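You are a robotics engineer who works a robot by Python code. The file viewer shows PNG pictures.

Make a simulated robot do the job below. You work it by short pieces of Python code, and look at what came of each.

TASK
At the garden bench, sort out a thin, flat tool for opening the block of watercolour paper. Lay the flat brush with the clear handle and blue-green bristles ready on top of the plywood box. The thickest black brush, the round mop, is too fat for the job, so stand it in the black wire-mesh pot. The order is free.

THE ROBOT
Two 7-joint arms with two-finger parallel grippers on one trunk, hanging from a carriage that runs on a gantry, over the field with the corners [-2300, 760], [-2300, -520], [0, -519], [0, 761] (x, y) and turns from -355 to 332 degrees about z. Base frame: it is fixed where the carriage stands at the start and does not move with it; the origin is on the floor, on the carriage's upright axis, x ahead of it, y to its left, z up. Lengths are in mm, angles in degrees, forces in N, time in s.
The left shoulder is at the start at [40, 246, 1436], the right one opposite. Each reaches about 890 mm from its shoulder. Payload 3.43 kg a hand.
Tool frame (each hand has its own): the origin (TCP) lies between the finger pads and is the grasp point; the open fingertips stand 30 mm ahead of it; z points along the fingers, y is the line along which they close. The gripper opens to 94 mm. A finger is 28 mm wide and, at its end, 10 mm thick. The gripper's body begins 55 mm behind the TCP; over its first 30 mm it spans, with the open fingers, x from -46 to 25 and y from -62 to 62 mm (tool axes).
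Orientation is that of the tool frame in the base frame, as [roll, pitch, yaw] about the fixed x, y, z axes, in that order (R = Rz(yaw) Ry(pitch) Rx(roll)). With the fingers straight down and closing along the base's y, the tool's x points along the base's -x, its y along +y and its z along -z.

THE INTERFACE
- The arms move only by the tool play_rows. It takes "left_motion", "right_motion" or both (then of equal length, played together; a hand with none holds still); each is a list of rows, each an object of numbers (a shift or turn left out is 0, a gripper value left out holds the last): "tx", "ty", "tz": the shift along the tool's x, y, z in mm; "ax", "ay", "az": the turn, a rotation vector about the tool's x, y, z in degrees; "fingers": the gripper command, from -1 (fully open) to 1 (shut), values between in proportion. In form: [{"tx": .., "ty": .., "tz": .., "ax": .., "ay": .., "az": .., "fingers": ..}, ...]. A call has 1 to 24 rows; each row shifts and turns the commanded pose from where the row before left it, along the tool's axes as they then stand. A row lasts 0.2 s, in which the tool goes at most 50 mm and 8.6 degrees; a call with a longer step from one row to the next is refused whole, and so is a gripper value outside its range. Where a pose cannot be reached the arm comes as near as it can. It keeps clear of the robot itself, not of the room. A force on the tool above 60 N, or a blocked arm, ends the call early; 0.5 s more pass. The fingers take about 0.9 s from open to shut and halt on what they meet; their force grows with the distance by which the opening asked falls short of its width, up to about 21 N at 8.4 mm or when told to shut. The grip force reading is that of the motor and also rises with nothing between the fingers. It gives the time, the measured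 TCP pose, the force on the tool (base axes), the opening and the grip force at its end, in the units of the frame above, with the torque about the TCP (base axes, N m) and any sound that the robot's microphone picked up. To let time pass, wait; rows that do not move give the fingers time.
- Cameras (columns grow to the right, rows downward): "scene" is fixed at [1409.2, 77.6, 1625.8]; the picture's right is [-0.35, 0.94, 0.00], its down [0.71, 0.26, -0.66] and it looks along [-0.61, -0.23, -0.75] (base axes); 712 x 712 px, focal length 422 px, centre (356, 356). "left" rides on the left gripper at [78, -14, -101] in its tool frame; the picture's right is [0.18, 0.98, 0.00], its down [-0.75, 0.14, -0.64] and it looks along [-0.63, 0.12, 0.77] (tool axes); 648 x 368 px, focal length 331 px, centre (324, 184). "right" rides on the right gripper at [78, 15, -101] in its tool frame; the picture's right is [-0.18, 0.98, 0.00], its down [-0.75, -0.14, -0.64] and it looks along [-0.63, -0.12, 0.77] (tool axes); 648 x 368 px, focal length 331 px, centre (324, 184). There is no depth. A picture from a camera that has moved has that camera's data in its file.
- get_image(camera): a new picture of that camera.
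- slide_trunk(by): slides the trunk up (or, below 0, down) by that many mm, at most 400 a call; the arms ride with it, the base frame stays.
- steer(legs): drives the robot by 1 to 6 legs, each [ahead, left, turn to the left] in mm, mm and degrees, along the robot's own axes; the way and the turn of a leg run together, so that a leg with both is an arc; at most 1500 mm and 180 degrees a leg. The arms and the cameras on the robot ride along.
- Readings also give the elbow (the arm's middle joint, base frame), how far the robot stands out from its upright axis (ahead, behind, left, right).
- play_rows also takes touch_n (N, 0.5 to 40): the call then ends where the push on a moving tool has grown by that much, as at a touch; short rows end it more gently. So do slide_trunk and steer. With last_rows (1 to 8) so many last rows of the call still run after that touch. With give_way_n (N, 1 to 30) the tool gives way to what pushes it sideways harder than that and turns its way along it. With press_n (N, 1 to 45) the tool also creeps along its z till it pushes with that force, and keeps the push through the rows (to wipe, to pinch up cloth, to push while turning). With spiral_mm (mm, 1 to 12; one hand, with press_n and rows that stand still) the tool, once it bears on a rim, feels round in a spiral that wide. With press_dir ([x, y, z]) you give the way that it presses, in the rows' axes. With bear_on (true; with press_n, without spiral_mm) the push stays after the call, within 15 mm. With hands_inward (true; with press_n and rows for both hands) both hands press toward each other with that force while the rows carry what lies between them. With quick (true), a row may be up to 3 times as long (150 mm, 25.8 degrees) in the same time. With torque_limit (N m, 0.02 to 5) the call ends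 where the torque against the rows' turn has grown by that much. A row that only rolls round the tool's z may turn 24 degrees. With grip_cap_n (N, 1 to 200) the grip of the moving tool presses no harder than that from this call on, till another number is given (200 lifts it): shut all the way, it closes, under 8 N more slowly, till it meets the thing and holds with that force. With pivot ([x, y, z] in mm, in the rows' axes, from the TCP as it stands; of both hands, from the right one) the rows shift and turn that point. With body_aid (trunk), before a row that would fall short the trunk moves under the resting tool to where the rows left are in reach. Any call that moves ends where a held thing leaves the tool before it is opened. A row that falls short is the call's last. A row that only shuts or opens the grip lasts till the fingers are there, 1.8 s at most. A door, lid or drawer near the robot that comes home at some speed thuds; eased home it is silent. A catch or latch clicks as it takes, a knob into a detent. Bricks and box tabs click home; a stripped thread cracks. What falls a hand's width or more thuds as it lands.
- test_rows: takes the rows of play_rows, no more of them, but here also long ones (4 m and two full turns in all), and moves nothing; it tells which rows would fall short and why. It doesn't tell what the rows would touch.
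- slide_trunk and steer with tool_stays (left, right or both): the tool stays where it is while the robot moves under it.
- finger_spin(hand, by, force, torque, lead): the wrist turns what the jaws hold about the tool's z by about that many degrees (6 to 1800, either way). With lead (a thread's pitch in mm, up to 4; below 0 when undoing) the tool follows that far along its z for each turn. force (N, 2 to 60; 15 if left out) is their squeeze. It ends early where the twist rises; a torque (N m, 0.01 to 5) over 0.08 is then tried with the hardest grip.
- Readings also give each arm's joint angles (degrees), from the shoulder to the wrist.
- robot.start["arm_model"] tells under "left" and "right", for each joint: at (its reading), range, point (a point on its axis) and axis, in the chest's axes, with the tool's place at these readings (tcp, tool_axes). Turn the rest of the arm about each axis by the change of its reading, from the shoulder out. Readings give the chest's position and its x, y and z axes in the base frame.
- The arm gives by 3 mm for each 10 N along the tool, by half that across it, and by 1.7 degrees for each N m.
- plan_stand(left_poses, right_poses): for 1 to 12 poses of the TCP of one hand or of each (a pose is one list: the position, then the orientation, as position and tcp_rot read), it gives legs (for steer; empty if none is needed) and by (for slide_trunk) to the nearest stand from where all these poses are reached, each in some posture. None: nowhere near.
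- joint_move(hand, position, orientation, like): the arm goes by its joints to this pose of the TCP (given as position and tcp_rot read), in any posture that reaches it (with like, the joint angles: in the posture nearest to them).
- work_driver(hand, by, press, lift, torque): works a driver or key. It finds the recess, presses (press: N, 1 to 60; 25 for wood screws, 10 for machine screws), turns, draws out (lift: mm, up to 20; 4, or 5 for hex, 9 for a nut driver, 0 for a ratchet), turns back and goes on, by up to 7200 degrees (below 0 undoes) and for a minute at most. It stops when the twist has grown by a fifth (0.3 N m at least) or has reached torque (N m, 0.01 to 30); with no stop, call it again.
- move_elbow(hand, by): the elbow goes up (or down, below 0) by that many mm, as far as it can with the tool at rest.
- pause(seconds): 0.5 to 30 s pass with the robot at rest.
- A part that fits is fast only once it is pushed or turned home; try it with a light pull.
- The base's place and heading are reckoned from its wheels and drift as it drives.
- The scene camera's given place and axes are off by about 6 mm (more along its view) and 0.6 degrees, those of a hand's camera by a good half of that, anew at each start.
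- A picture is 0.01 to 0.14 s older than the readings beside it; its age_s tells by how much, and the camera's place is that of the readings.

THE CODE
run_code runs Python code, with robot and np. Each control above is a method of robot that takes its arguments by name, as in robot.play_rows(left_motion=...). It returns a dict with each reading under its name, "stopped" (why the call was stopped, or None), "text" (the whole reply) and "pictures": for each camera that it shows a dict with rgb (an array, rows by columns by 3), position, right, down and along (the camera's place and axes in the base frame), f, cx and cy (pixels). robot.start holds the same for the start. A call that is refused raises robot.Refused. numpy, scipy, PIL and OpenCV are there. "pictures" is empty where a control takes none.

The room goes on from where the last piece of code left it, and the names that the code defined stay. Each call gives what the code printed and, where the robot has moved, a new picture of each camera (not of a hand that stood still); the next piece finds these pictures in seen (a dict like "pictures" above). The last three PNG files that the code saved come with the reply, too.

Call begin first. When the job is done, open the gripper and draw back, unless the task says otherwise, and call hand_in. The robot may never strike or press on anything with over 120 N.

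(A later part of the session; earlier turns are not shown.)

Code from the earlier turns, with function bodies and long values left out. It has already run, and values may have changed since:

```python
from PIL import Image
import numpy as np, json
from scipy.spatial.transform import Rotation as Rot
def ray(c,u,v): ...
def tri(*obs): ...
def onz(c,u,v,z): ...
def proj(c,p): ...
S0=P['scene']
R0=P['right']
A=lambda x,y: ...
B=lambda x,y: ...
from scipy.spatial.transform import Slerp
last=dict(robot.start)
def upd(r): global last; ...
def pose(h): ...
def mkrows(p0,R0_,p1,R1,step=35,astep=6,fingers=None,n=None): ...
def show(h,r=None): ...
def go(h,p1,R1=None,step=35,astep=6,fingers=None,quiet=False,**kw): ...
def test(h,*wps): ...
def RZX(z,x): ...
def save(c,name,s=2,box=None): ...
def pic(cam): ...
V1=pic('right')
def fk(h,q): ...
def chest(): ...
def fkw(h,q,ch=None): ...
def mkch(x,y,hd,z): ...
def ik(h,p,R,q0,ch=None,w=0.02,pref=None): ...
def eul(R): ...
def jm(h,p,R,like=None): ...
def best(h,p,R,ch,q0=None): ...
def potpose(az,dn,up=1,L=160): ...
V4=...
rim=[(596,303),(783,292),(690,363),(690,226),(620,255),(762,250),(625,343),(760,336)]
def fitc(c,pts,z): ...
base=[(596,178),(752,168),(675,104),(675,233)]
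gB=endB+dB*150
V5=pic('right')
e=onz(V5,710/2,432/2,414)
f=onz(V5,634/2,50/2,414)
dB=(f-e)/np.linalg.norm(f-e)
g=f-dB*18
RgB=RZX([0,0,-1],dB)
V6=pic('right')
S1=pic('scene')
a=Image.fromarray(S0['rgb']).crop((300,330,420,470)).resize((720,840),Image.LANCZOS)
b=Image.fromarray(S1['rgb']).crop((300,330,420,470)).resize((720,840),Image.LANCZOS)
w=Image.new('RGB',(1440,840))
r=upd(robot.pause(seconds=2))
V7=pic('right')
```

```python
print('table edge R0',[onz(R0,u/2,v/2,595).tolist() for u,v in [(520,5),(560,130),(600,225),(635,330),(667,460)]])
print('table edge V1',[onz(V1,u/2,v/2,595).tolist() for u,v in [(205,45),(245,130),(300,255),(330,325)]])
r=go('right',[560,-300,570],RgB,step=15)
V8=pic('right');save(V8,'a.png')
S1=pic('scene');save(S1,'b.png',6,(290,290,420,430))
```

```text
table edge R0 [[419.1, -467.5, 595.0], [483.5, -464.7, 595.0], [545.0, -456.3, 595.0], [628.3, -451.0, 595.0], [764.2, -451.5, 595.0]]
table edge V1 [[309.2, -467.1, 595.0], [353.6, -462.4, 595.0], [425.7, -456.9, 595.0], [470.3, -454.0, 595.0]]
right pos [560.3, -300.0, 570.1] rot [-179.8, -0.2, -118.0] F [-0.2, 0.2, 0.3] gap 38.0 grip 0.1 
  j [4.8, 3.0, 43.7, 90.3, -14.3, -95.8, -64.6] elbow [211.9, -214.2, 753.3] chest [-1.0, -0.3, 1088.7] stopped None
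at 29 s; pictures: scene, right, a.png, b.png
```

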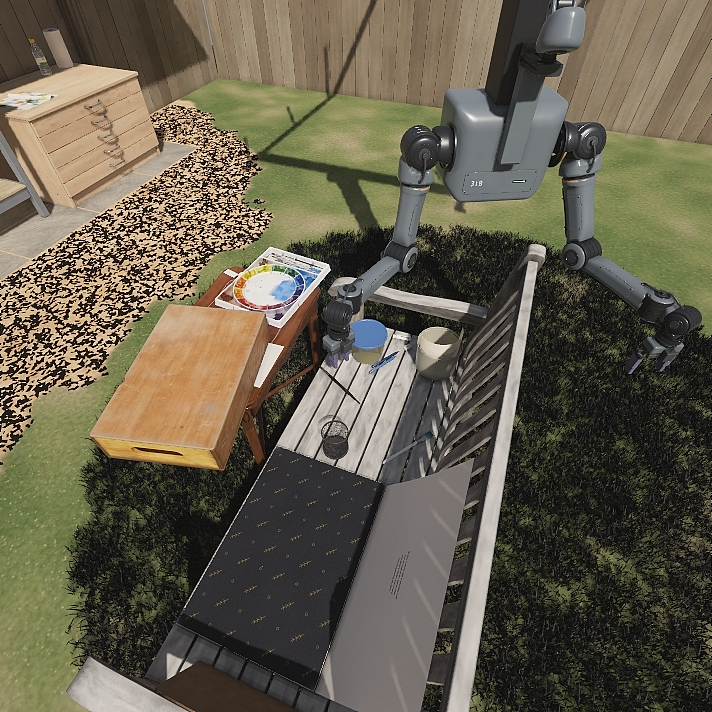

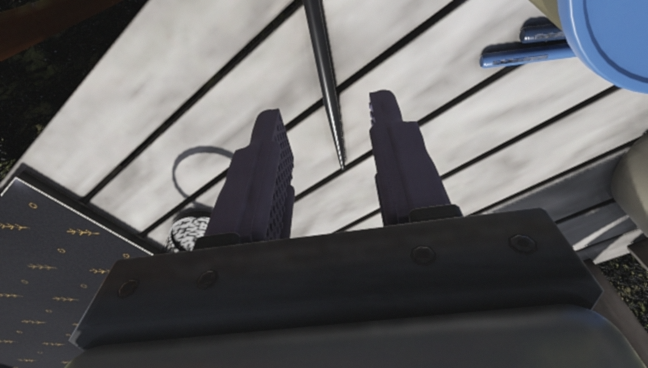

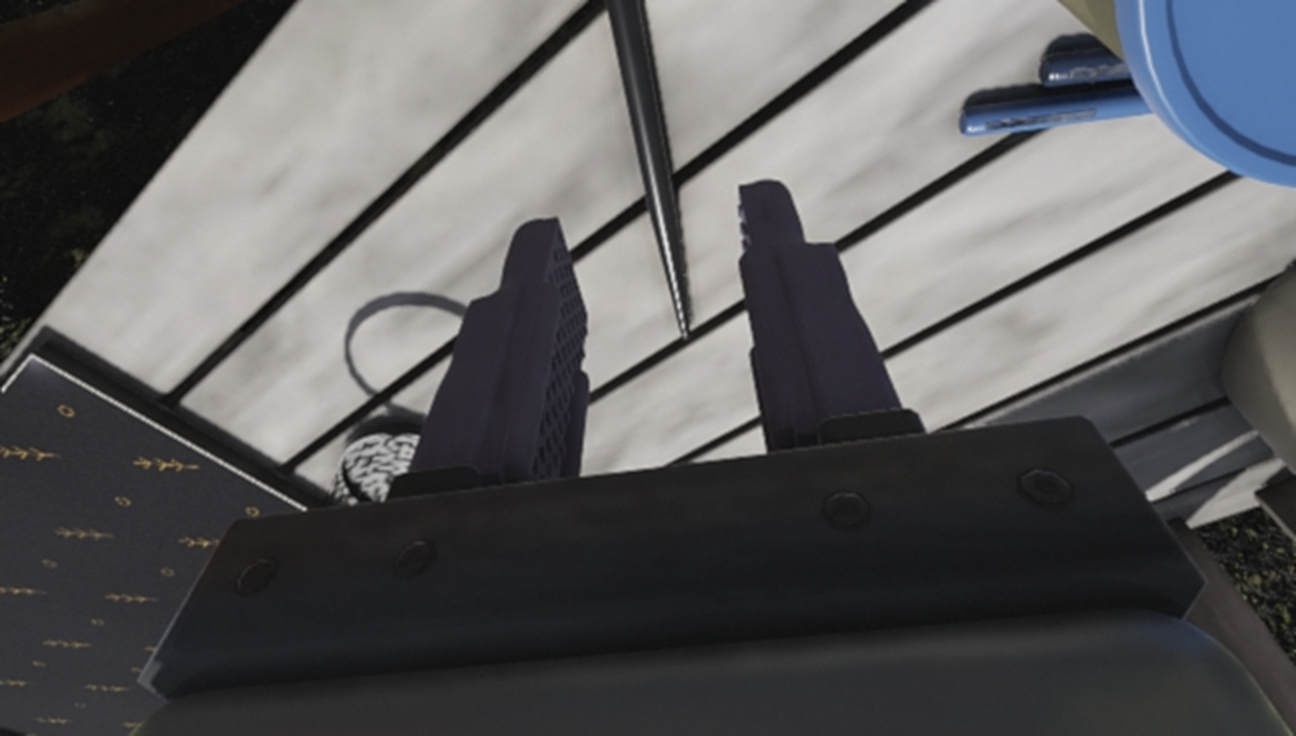

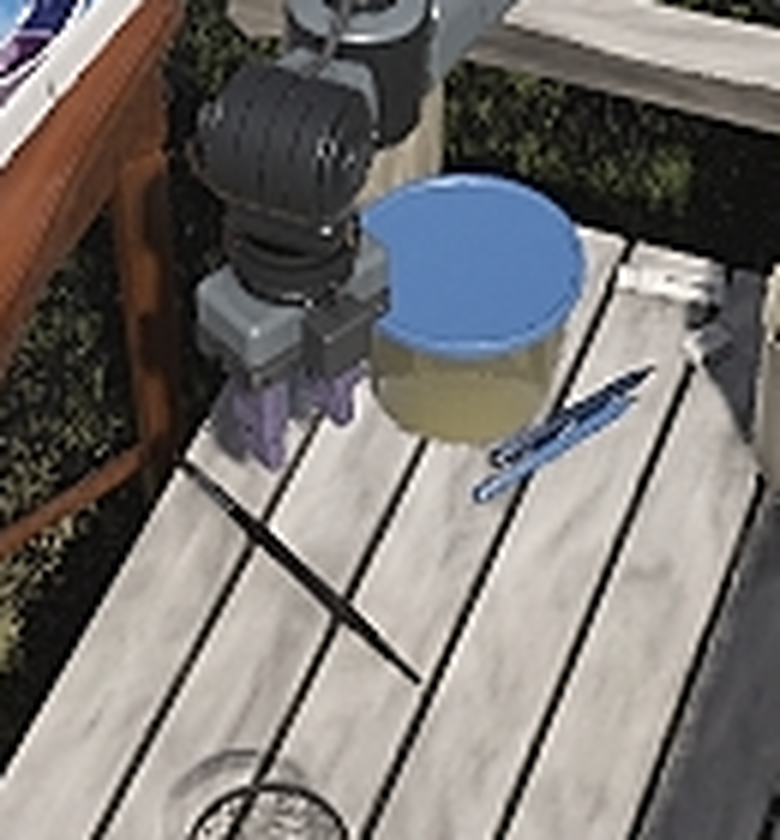

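```python
e=onz(V8,687/2,338/2,415);f=onz(V8,624/2,5/2,415);print(e,f)
print(onz(V7,497/2,5/2,415),onz(V7,632/2,462/2,415))
print('pen z',tri((V8,962/2,122/2),(V7,1040/2,206/2)), onz(V8,962/2,122/2,415))
dB=(f-e)/np.linalg.norm(f-e);g=e+dB*145;print(dB,g)
RgB=RZX([0,0,-1],dB)
r=go('right',[g[0],g[1],560],RgB,step=15,quiet=True)
r=go('right',[g[0],g[1],465],RgB,step=10,touch_n=4)
V9=pic('right');save(V9,'a.png')
```

```text
[ 619.3 -198.8  415. ] [ 551.  -328.7  415. ]
[ 549.1 -331.4  415. ] [ 617.6 -204.   415. ]
pen z (array([ 477.2, -224.1,  427.1]), [0.5, 0.5]) [ 474.9 -217.3  415. ]
[-0.46538132 -0.88511029  0.        ] [ 551.81970913 -327.14099245  415.        ]
right pos [551.9, -327.6, 468.1] rot [179.9, 0.1, -117.9] F [-0.6, 0.3, 0.4] gap 38.0 grip 0.1 
  j [4.0, 7.4, 43.9, 71.0, -13.8, -78.9, -65.9] elbow [221.0, -236.3, 756.9] chest [-1.1, -0.3, 1088.7] stopped None
at 35 s; pictures: scene, right, a.png
```

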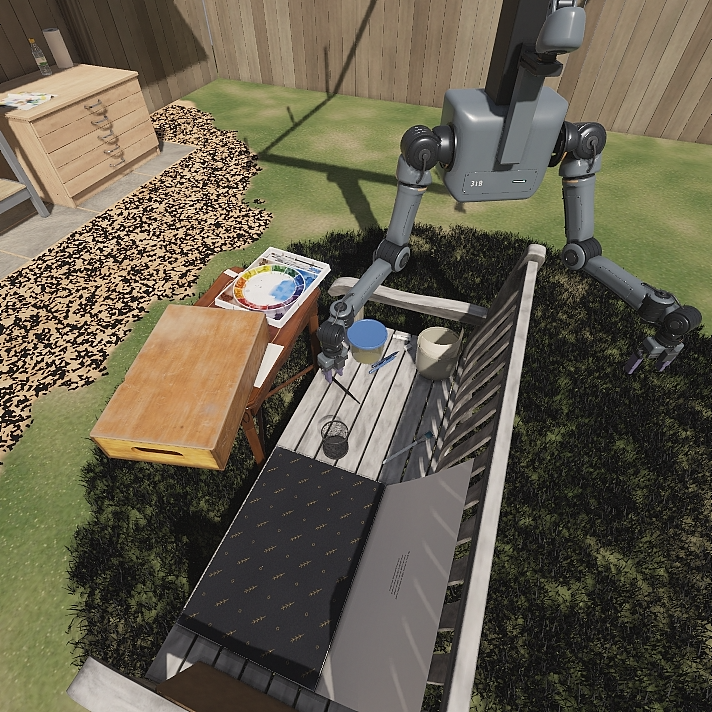

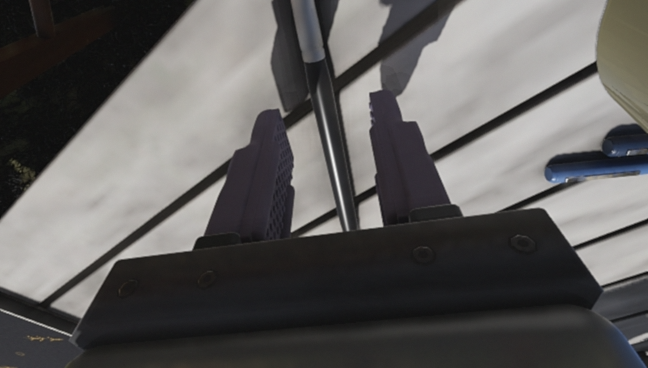

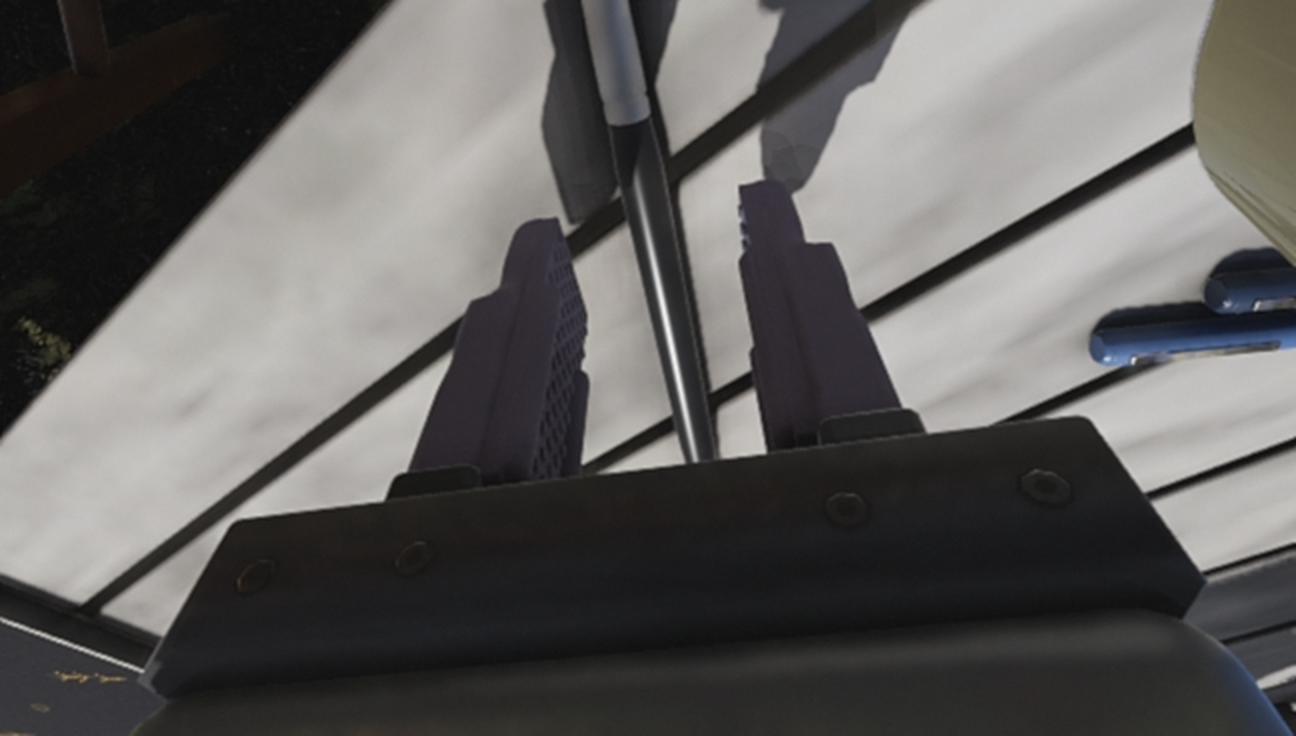

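```python
def intool(p,h='right'):
    p0,R=pose(h);return R.inv().apply(np.array(p)-p0).round(1)
for z in (415,422):
    print(z,intool(onz(V9,630/2,122/2,z)),intool(onz(V9,700/2,455/2,z)))
p0,_=pose('right')
r=go('right',[p0[0],p0[1],432],RgB,step=2.5,touch_n=2.5)
print(r['text'][:400])
V10=pic('right');save(V10,'a.png')
```

```text
415 [25.1 -0.2 53.1] [-89.5   0.6  53.3]
422 [27.5  0.4 46.1] [-81.9   1.2  46.2]
STOP stopped in row 9 (right hand): the force on the tool changed by as much as was asked; the commanded pose now lies on the row's line, as far along as the tool got
right pos [552.4, -328.1, 450.7] rot [-179.8, -0.3, -117.9] F [-0.3, 1.0, 0.0] gap 37.9 grip 0.2 
  j [4.4, 8.1, 42.6, 67.5, -10.9, -75.8, -67.7] elbow [221.9, -239.9, 756.0] chest [0.5, 0.1, 1086.9] stopped stopped in row 9 (right hand): the force on the tool changed by as much as was asked; the commanded pose now lies on the row's line, as far along as the tool got
time: 36.8
left_position: [254.9, 633.9, 593.3]
left_tcp_rot: [180.0, 0.1, -153.0]
left_ft_force: [0.1, -0.8, 0.5]
left_ft_torque: [0.03, 0.0, 0.0]
left_finger_gap: 93.9
left_grip_force: 0.1
left_joint angles: [20.1, 8.3, 20.9, 73.1, 3.4, -94.8, -25.8]
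left_elbow: [22.3, 355.6, 782.1]
right_position: [552.4, -328.1, 450.7]
right_tcp_rot: [-179.8, -0.3, -117.9]
right_ft_force: [-0.3, 1.0, 0.0]
righ
at 37 s; pictures: scene, right, a.png
```

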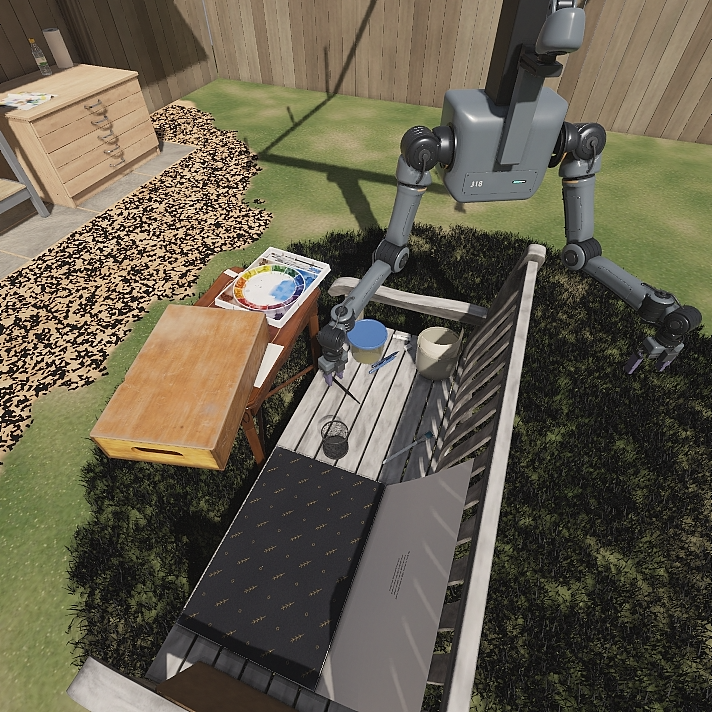

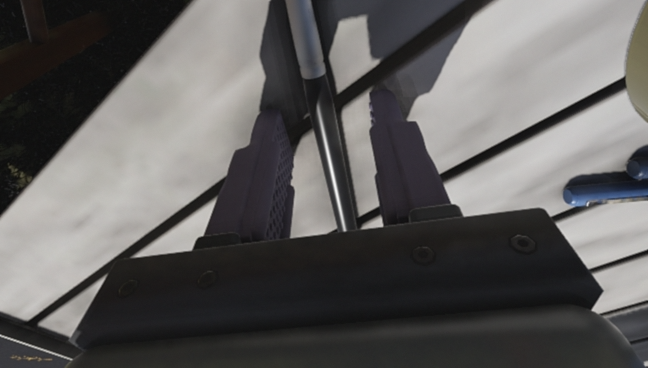

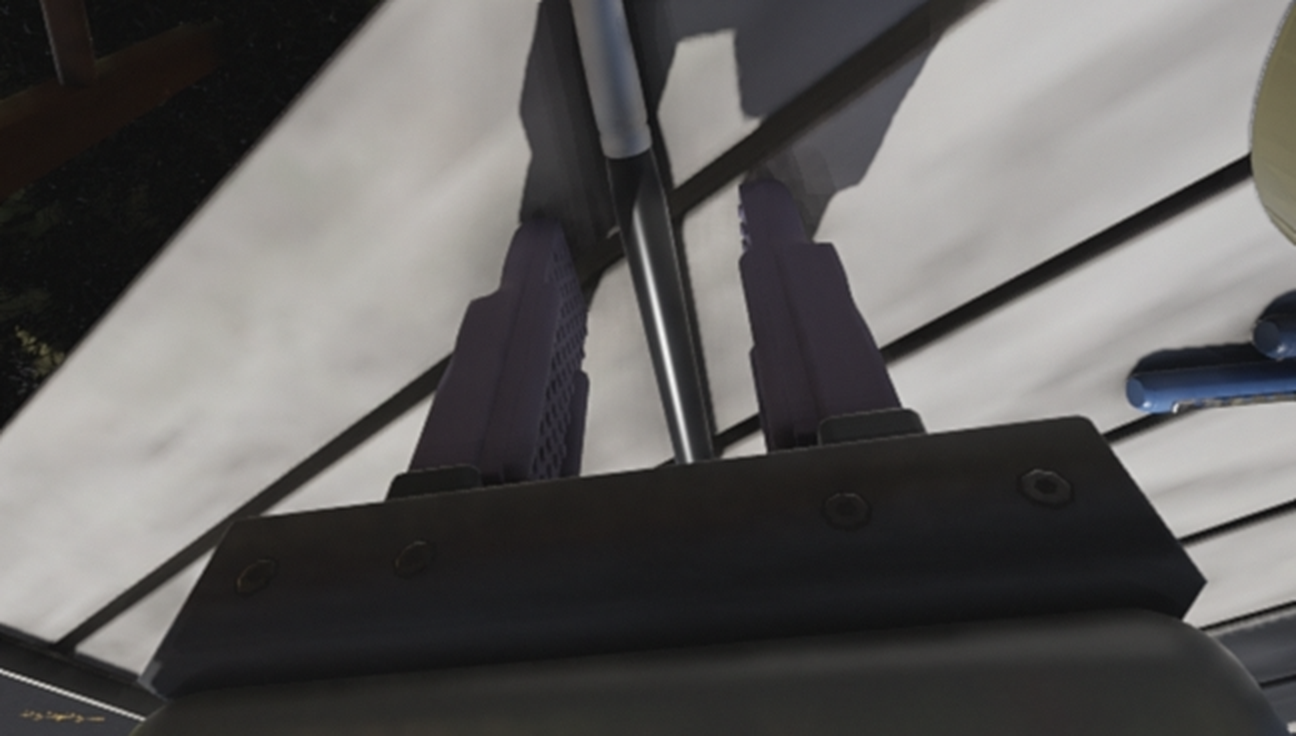

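```python
r=upd(robot.play_rows(right_motion=[{'fingers':0.5},{'fingers':0.65},{'fingers':0.8},{'fingers':1.0},{},{}]));show('right')
V11=pic('right');save(V11,'a.png')
```

```text
right pos [552.4, -328.0, 450.1] rot [-179.9, -0.2, -117.9] F [-0.5, -0.6, 0.4] gap 9.8 grip 19.7 
  j [4.4, 8.1, 42.8, 67.4, -11.0, -75.8, -67.7] elbow [224.6, -241.8, 758.4] chest [0.4, -0.0, 1087.0] stopped None
at 39 s; pictures: scene, right, a.png
```

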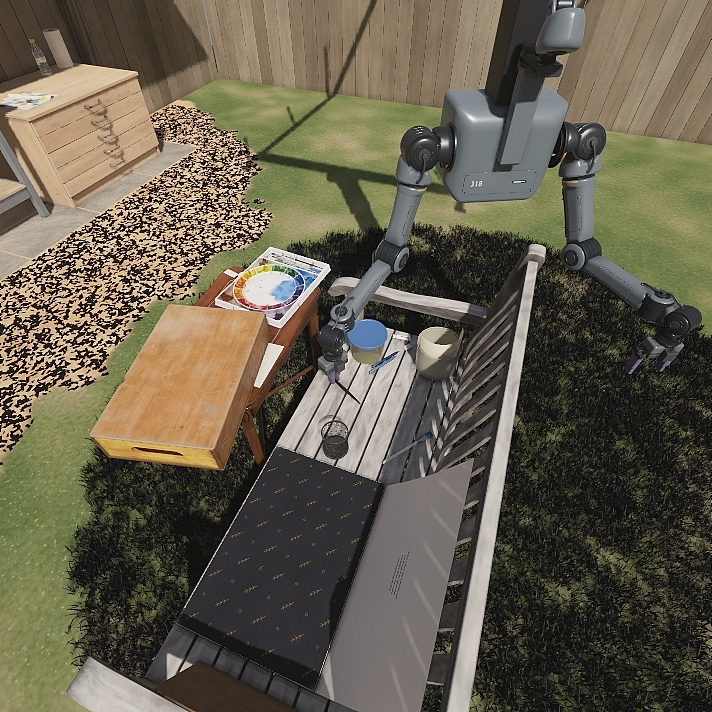

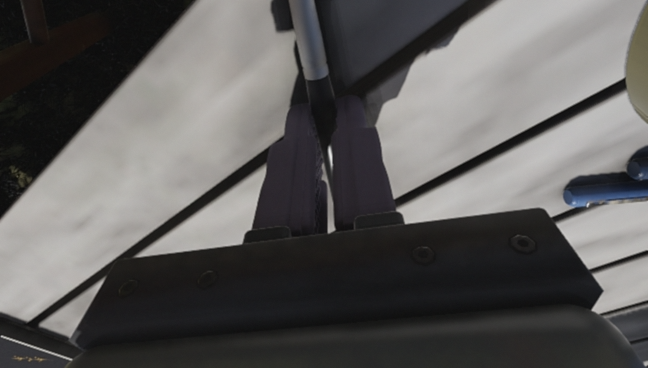

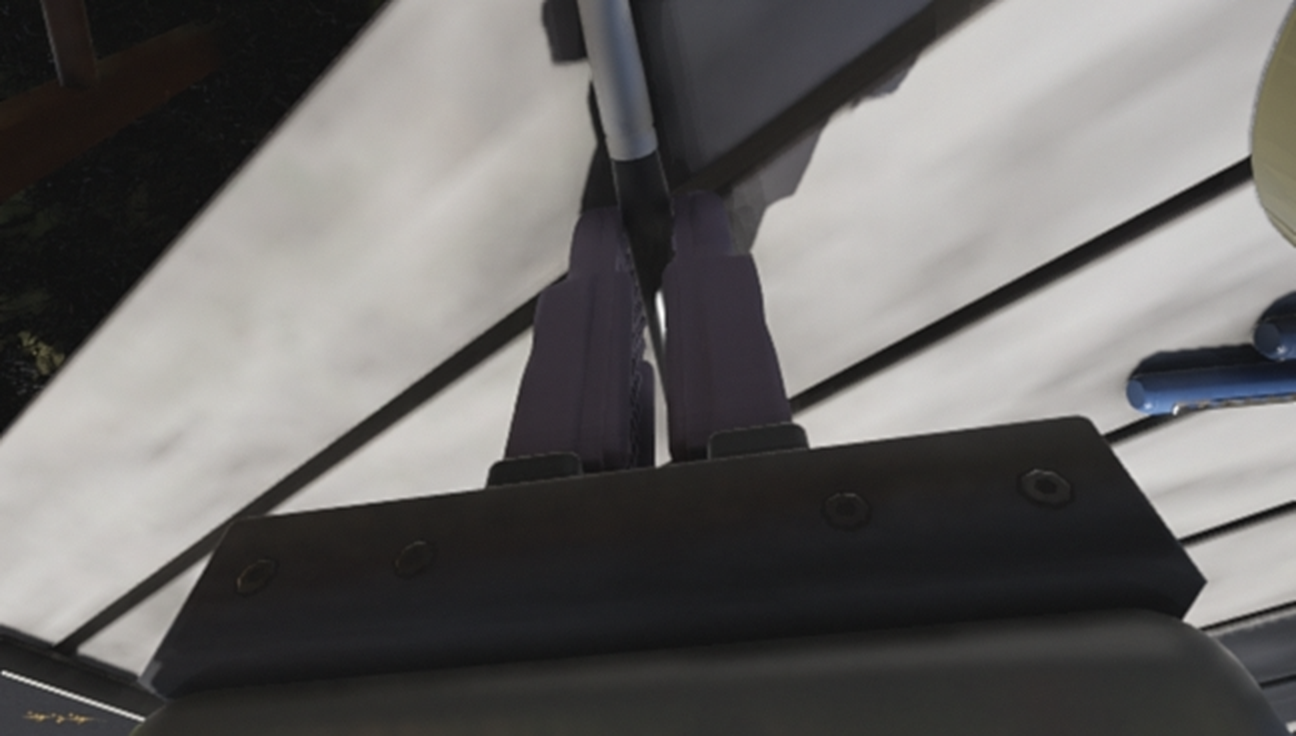

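```python
eB=onz(V8,687/2,338/2,425);print('end',eB,intool(eB),'ferrule',intool(onz(V11,633/2,158/2,425)))
endT=intool(eB)
p0,_=pose('right')
r=go('right',p0+[0,0,30],step=6,quiet=True)
r=go('right',p0+[25,20,140],step=15)
V12=pic('right');save(V12,'a.png')
S1=pic('scene');save(S1,'b.png',6,(290,310,420,470))
for z in (505,510,515,520): print(z,fitc(V4,rim,z))
print('base',fitc(V4,base,421))
```

```text
end [ 615.2 -205.1  425. ] [-138.1    2.1   24.6] ferrule [28.   0.9 25.2]
right pos [575.6, -307.2, 590.2] rot [-179.9, -0.2, -117.9] F [-0.1, 0.0, -0.5] gap 9.8 grip 19.5 
  j [7.3, 4.6, 44.3, 90.4, -13.6, -99.0, -66.1] elbow [227.5, -214.6, 754.2] chest [0.5, -0.0, 1086.9] stopped None
505 (array([ 807.8, -215.6,   41.8]), np.float64(1.7))
510 (array([ 802.6, -215.3,   40.8]), np.float64(1.7))
515 (array([ 797.5, -215. ,   39.7]), np.float64(1.6))
520 (array([ 792.4, -214.8,   38.8]), np.float64(1.6))
base (array([ 798.9, -216.7,   39.5]), np.float64(0.8))
at 42 s; pictures: scene, right, a.png, b.png
```

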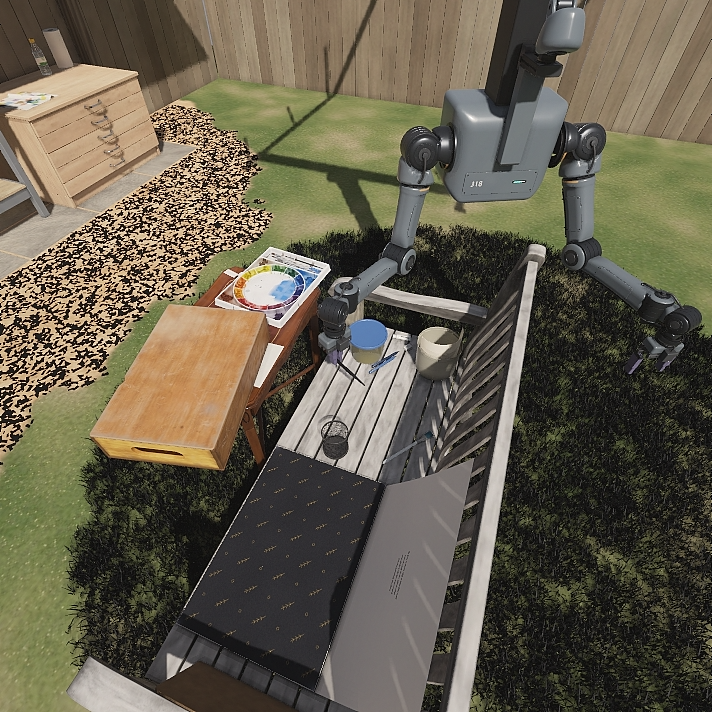

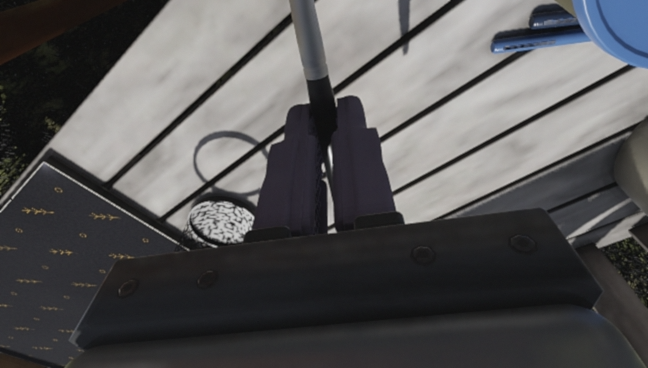

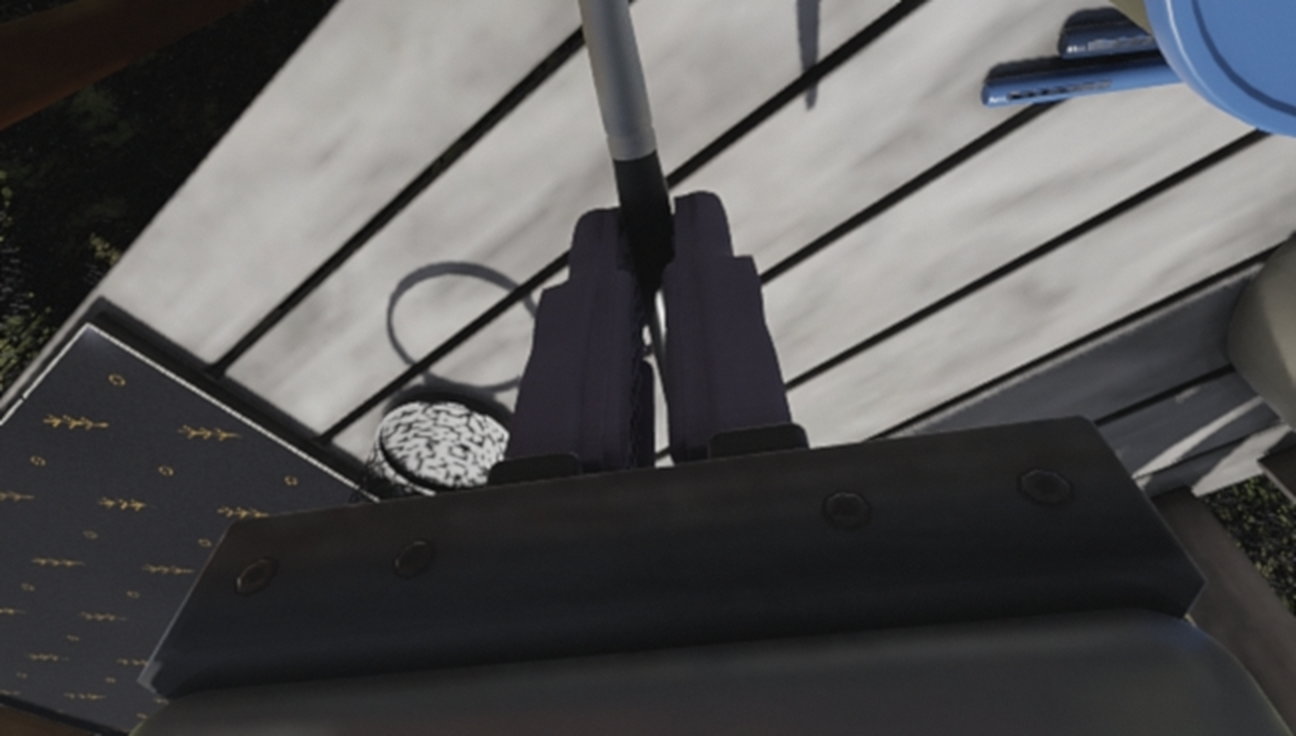

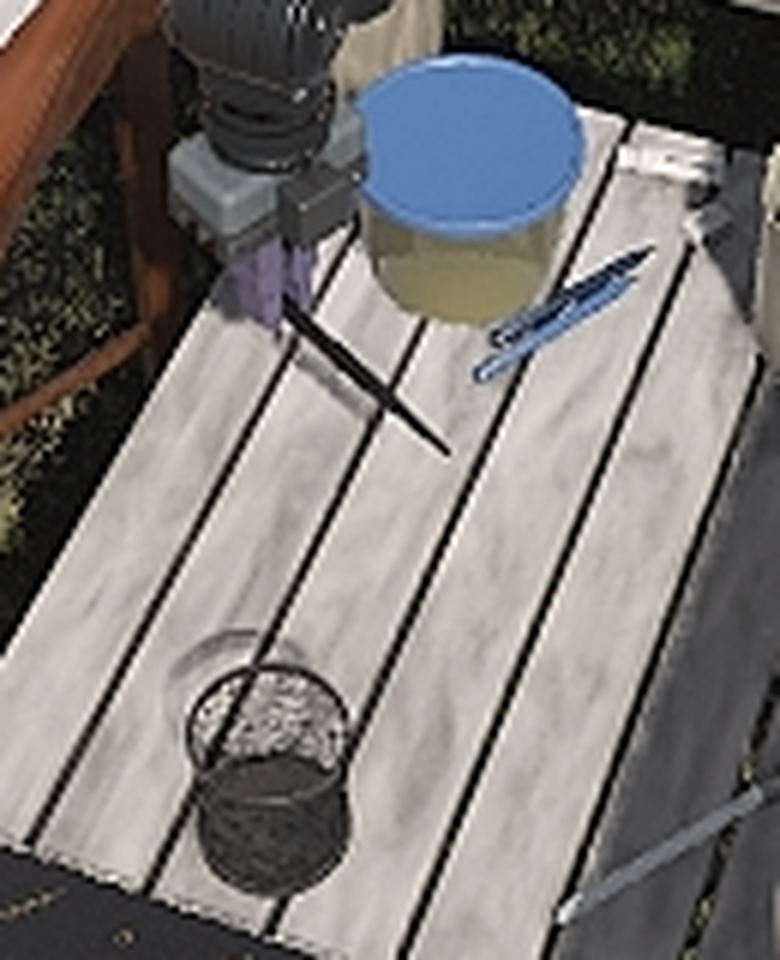

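```python
pot=np.array([799,-216,421.]);endT=np.array([-138,0,25.])
def potpose(az,dn,off,h):
    c,s=np.cos(np.radians(az)),np.sin(np.radians(az));cd,sd=np.cos(np.radians(dn)),np.sin(np.radians(dn))
    R=RZX([c*cd,s*cd,-sd],[c*sd,s*sd,cd])
    return pot+np.array([c*off,s*off,h])-R.apply(endT),R
def sim(h,wps,n=6,pts=(),ch=None):
    p0,Rc=pose(h);q=np.array(last[h+'_joint angles'])
    for p1,R1 in wps:
        sl=Slerp([0,1],Rot.concatenate([Rc,R1]));p1=np.array(p1,float)
        for i in range(1,n+1):
            p=p0+(p1-p0)*i/n;R=sl(i/n);pref=q.copy();pref[4]*=0.6
            q,e,a=ik(h,p,R,q,ch,pref=pref)
            J=fkw(h,q,ch)[2]
            print(q.round().tolist(),e,a,'elb',J[3].round().tolist(),'wr',J[5].round().tolist(),[(p+R.apply(x)).round().tolist() for x in pts])
        p0,Rc=p1,R1
pp,Rp=potpose(18,14,0,140);pf,_=potpose(18,14,0,0)
print(pp,pf)
mid=(np.array([640,-270,640.]),RgB)
sim('right',[mid,(pp,Rp),(pf,Rp)],pts=[endT,[95,0,25]])
test('right',mid,(pp,Rp),(pf,Rp))
```

```text
[ 807.68108071 -213.17934589  700.94885762] [ 807.68108071 -213.17934589  560.94885762]
[8.0, 6.0, 42.0, 90.0, -10.0, -100.0, -68.0] 0.0 0.0 elb [236.0, -216.0, 759.0] wr [586.0, -300.0, 788.0] [[651.0, -179.0, 573.0], [542.0, -385.0, 574.0]]
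[10.0, 7.0, 40.0, 89.0, -7.0, -101.0, -69.0] 0.0 0.0 elb [245.0, -218.0, 761.0] wr [597.0, -294.0, 797.0] [[662.0, -173.0, 581.0], [553.0, -379.0, 582.0]]
[11.0, 8.0, 38.0, 88.0, -5.0, -101.0, -69.0] 0.0 0.0 elb [255.0, -219.0, 764.0] wr [608.0, -288.0, 805.0] [[672.0, -167.0, 590.0], [563.0, -373.0, 590.0]]
[12.0, 9.0, 37.0, 87.0, -4.0, -102.0, -69.0] 0.0 0.0 elb [265.0, -219.0, 768.0] wr [619.0, -282.0, 814.0] [[683.0, -160.0, 598.0], [574.0, -366.0, 599.0]]
[14.0, 10.0, 35.0, 86.0, -2.0, -103.0, -69.0] 0.0 0.0 elb [275.0, -219.0, 772.0] wr [629.0, -276.0, 822.0] [[694.0, -154.0, 607.0], [585.0, -360.0, 607.0]]
[16.0, 10.0, 34.0, 85.0, -2.0, -104.0, -69.0] 0.0 0.0 elb [285.0, -219.0, 776.0] wr [640.0, -270.0, 830.0] [[704.0, -148.0, 615.0], [596.0, -354.0, 615.0]]
[10.0, 16.0, 23.0, 89.0, -6.0, -93.0, -72.0] 0.0 0.0 elb [273.0, -254.0, 775.0] wr [629.0, -227.0, 833.0] [[697.0, -130.0, 607.0], [657.0, -358.0, 639.0]]
[5.0, 25.0, 10.0, 91.0, -6.0, -80.0, -76.0] 0.0 0.0 elb [269.0, -307.0, 787.0] wr [613.0, -201.0, 824.0] [[693.0, -128.0, 592.0], [716.0, -347.0, 671.0]]
[2.0, 37.0, -3.0, 92.0, 0.0, -65.0, -82.0] 0.0 0.0 elb [278.0, -364.0, 818.0] wr [598.0, -194.0, 805.0] [[699.0, -141.0, 576.0], [769.0, -322.0, 705.0]]
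[2.0, 46.0, -15.0, 90.0, 10.0, -48.0, -94.0] 0.0 0.0 elb [292.0, -396.0, 848.0] wr [593.0, -207.0, 781.0] [[718.0, -163.0, 563.0], [810.0, -285.0, 739.0]]
[5.0, 51.0, -22.0, 84.0, 14.0, -28.0, -107.0] 0.0 0.0 elb [306.0, -408.0, 867.0] wr [604.0, -234.0, 761.0] [[751.0, -190.0, 557.0], [838.0, -242.0, 767.0]]
[10.0, 53.0, -28.0, 74.0, 12.0, -6.0, -120.0] 0.0 0.0 elb [325.0, -406.0, 881.0] wr [632.0, -270.0, 746.0] [[799.0, -216.0, 561.0], [853.0, -199.0, 787.0]]
[11.0, 50.0, -28.0, 70.0, 13.0, -3.0, -122.0] 0.0 0.0 elb [324.0, -392.0, 867.0] wr [632.0, -270.0, 723.0] [[799.0, -216.0, 538.0], [853.0, -199.0, 764.0]]
[12.0, 47.0, -28.0, 65.0, 13.0, 1.0, -124.0] 0.0 0.0 elb [324.0, -377.0, 855.0] wr [632.0, -270.0, 699.0] [[799.0, -216.0, 514.0], [853.0, -199.0, 740.0]]
[13.0, 43.0, -27.0, 59.0, 13.0, 4.0, -126.0] 0.0 0.0 elb [325.0, -360.0, 844.0] wr [633.0, -270.0, 677.0] [[799.0, -216.0, 491.0], [853.0, -199.0, 717.0]]
[15.0, 40.0, -27.0, 53.0, 13.0, 8.0, -128.0] 0.0 0.0 elb [328.0, -341.0, 835.0] wr [632.0, -270.0, 654.0] [[799.0, -216.0, 468.0], [853.0, -199.0, 694.0]]
[18.0, 36.0, -26.0, 45.0, 12.0, 13.0, -130.0] 0.0 0.0 elb [334.0, -319.0, 827.0] wr [633.0, -270.0, 630.0] [[799.0, -216.0, 444.0], [853.0, -199.0, 670.0]]
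[22.0, 32.0, -26.0, 35.0, 12.0, 20.0, -133.0] 0.0 0.0 elb [344.0, -291.0, 824.0] wr [632.0, -270.0, 607.0] [[799.0, -216.0, 421.0], [853.0, -199.0, 647.0]]
every row is in reach
at 42 s; pictures: scene
```

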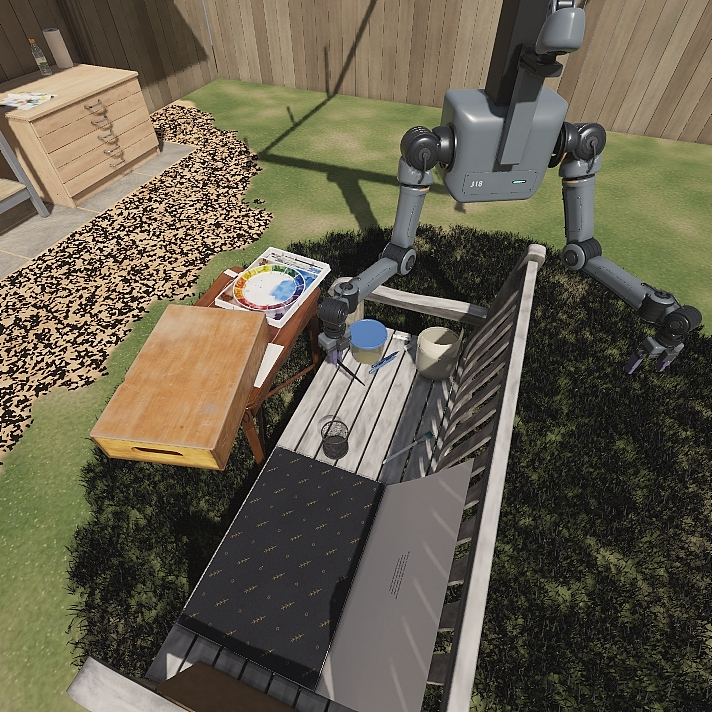

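```python
r=go('right',*mid,step=20)
if not r['stopped']:
    r=go('right',pp,Rp,step=20,astep=4)
V13=pic('right');S1=pic('scene')
from PIL import ImageDraw
def overlay(c,pts,name,s=2,box=None,lines=()):
    im=Image.fromarray(c['rgb']);ox,oy=0,0
    if box: im=im.crop(box);ox,oy=box[:2]
    im=im.resize((im.width*s,im.height*s),Image.LANCZOS);d=ImageDraw.Draw(im)
    for p in pts:
        u,v=(proj(c,p)-[ox,oy])*s;d.ellipse([u-2,v-2,u+2,v+2],fill=(255,0,0))
    im.save(name)
circ=lambda c,r,z:[[c[0]+r*np.cos(a),c[1]+r*np.sin(a),z] for a in np.linspace(0,2*np.pi,16,endpoint=False)]
p0,Rc=pose('right')
overlay(V13,circ(pot,39.5,514),'a.png')
overlay(S1,circ(pot,39.5,514)+[p0+Rc.apply(endT),p0+Rc.apply([0,0,25])],'b.png',6,(280,310,410,470))
```

```text
right pos [641.2, -270.5, 640.6] rot [-179.9, -0.2, -117.9] F [-0.5, -0.2, 0.4] gap 9.8 grip 20.0 
  j [16.8, 9.7, 36.9, 84.2, -11.9, -103.6, -61.4] elbow [288.5, -215.7, 776.5] chest [0.0, -0.0, 1086.9] stopped None
right pos [808.2, -211.0, 701.3] rot [-179.2, -75.6, 17.3] F [0.2, -0.3, -0.2] gap 9.8 grip 19.2 
  j [19.3, 59.4, -46.5, 73.0, 19.1, -8.0, -109.2] elbow [350.7, -410.8, 911.6] chest [0.3, 0.2, 1087.0] stopped None
at 52 s; pictures: scene, right, a.png, b.png
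```

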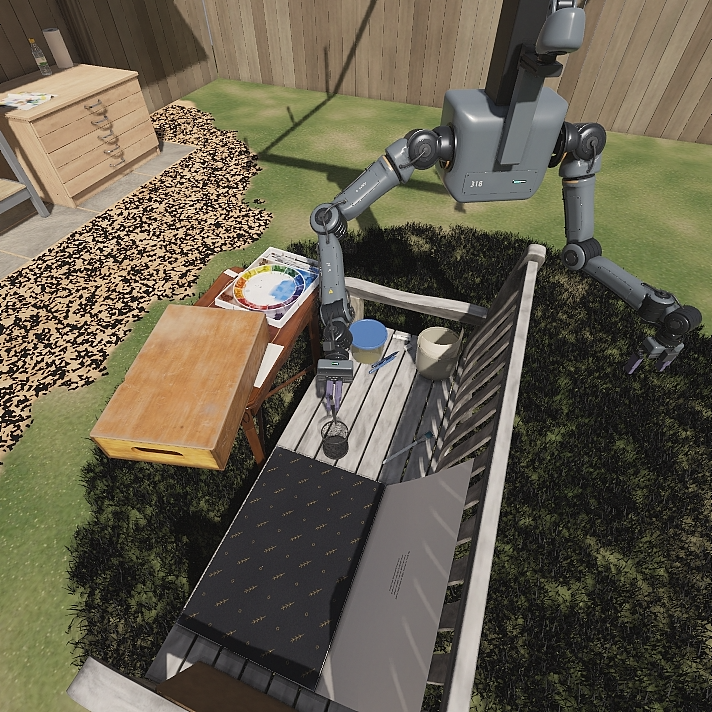

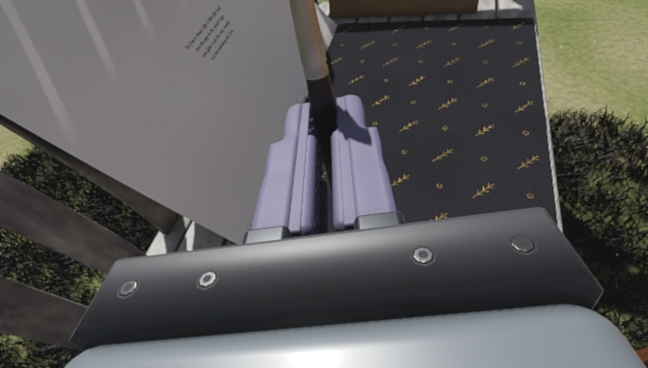

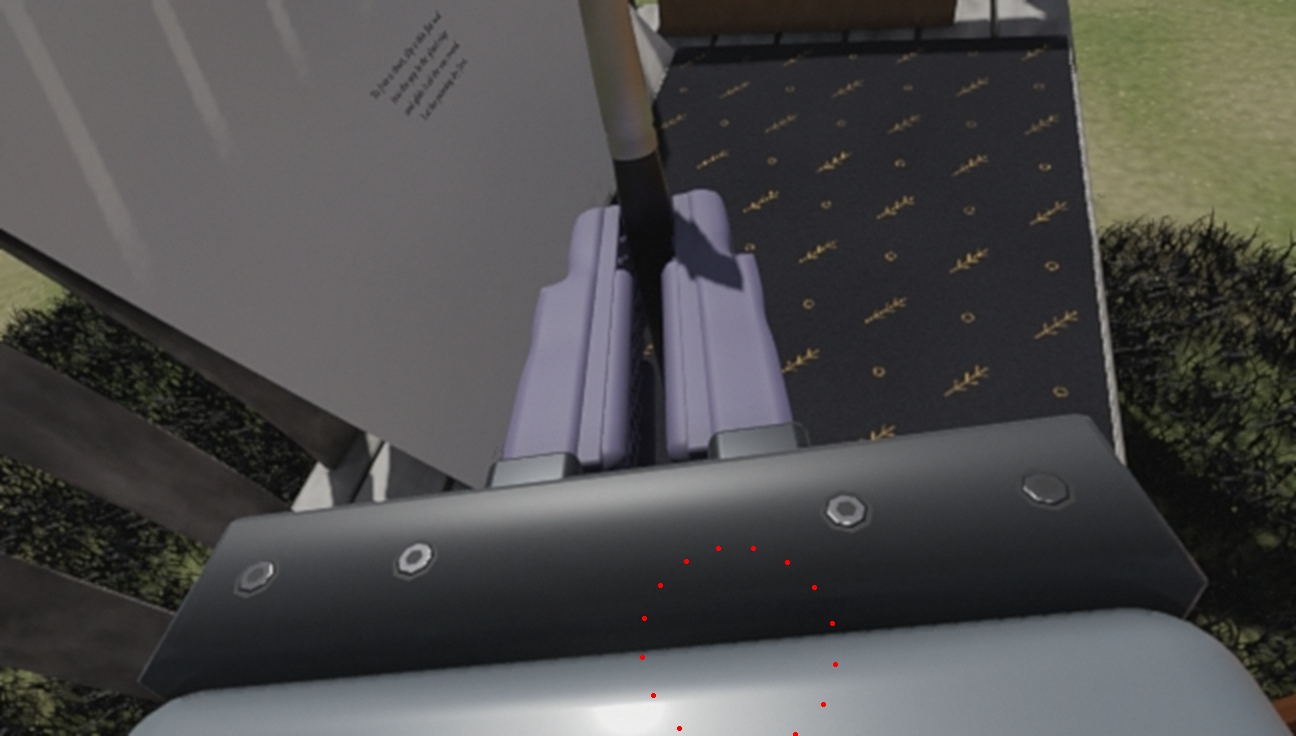

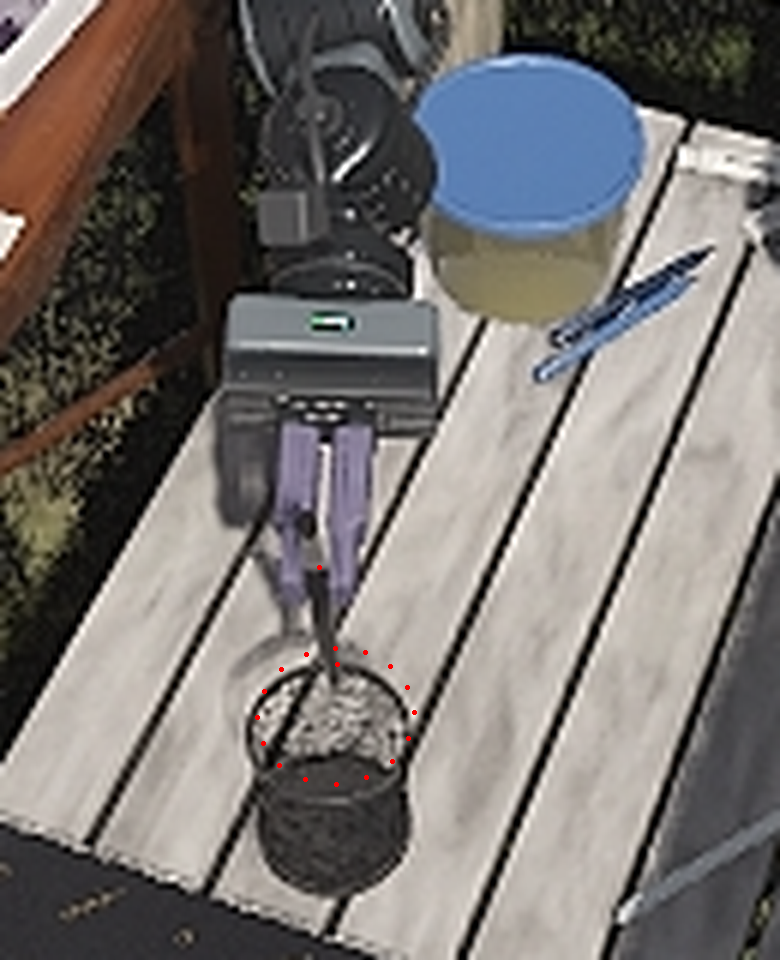

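```python
p1,_=potpose(18,14,2,20)
r=go('right',p1,Rp,step=8,touch_n=2.5)
V13=pic('right');S1=pic('scene')
p0,Rc=pose('right');print(p0+Rc.apply(endT))
overlay(V13,circ(pot,39.5,514),'a.png')
overlay(S1,circ(pot,39.5,514)+[p0+Rc.apply(endT),p0+Rc.apply([0,0,25])],'b.png',8,(290,370,390,470))
```

```text
right pos [810.3, -213.0, 581.2] rot [-179.0, -76.1, 17.1] F [0.1, -0.4, 0.0] gap 9.8 grip 19.0 
  j [24.6, 39.5, -49.4, 39.2, 24.5, 11.1, -111.8] elbow [357.1, -315.6, 845.8] chest [0.4, -0.0, 1087.0] stopped None
[ 801.67733198 -215.19618884  441.23633918]
at 57 s; pictures: scene, right, a.png, b.png
```

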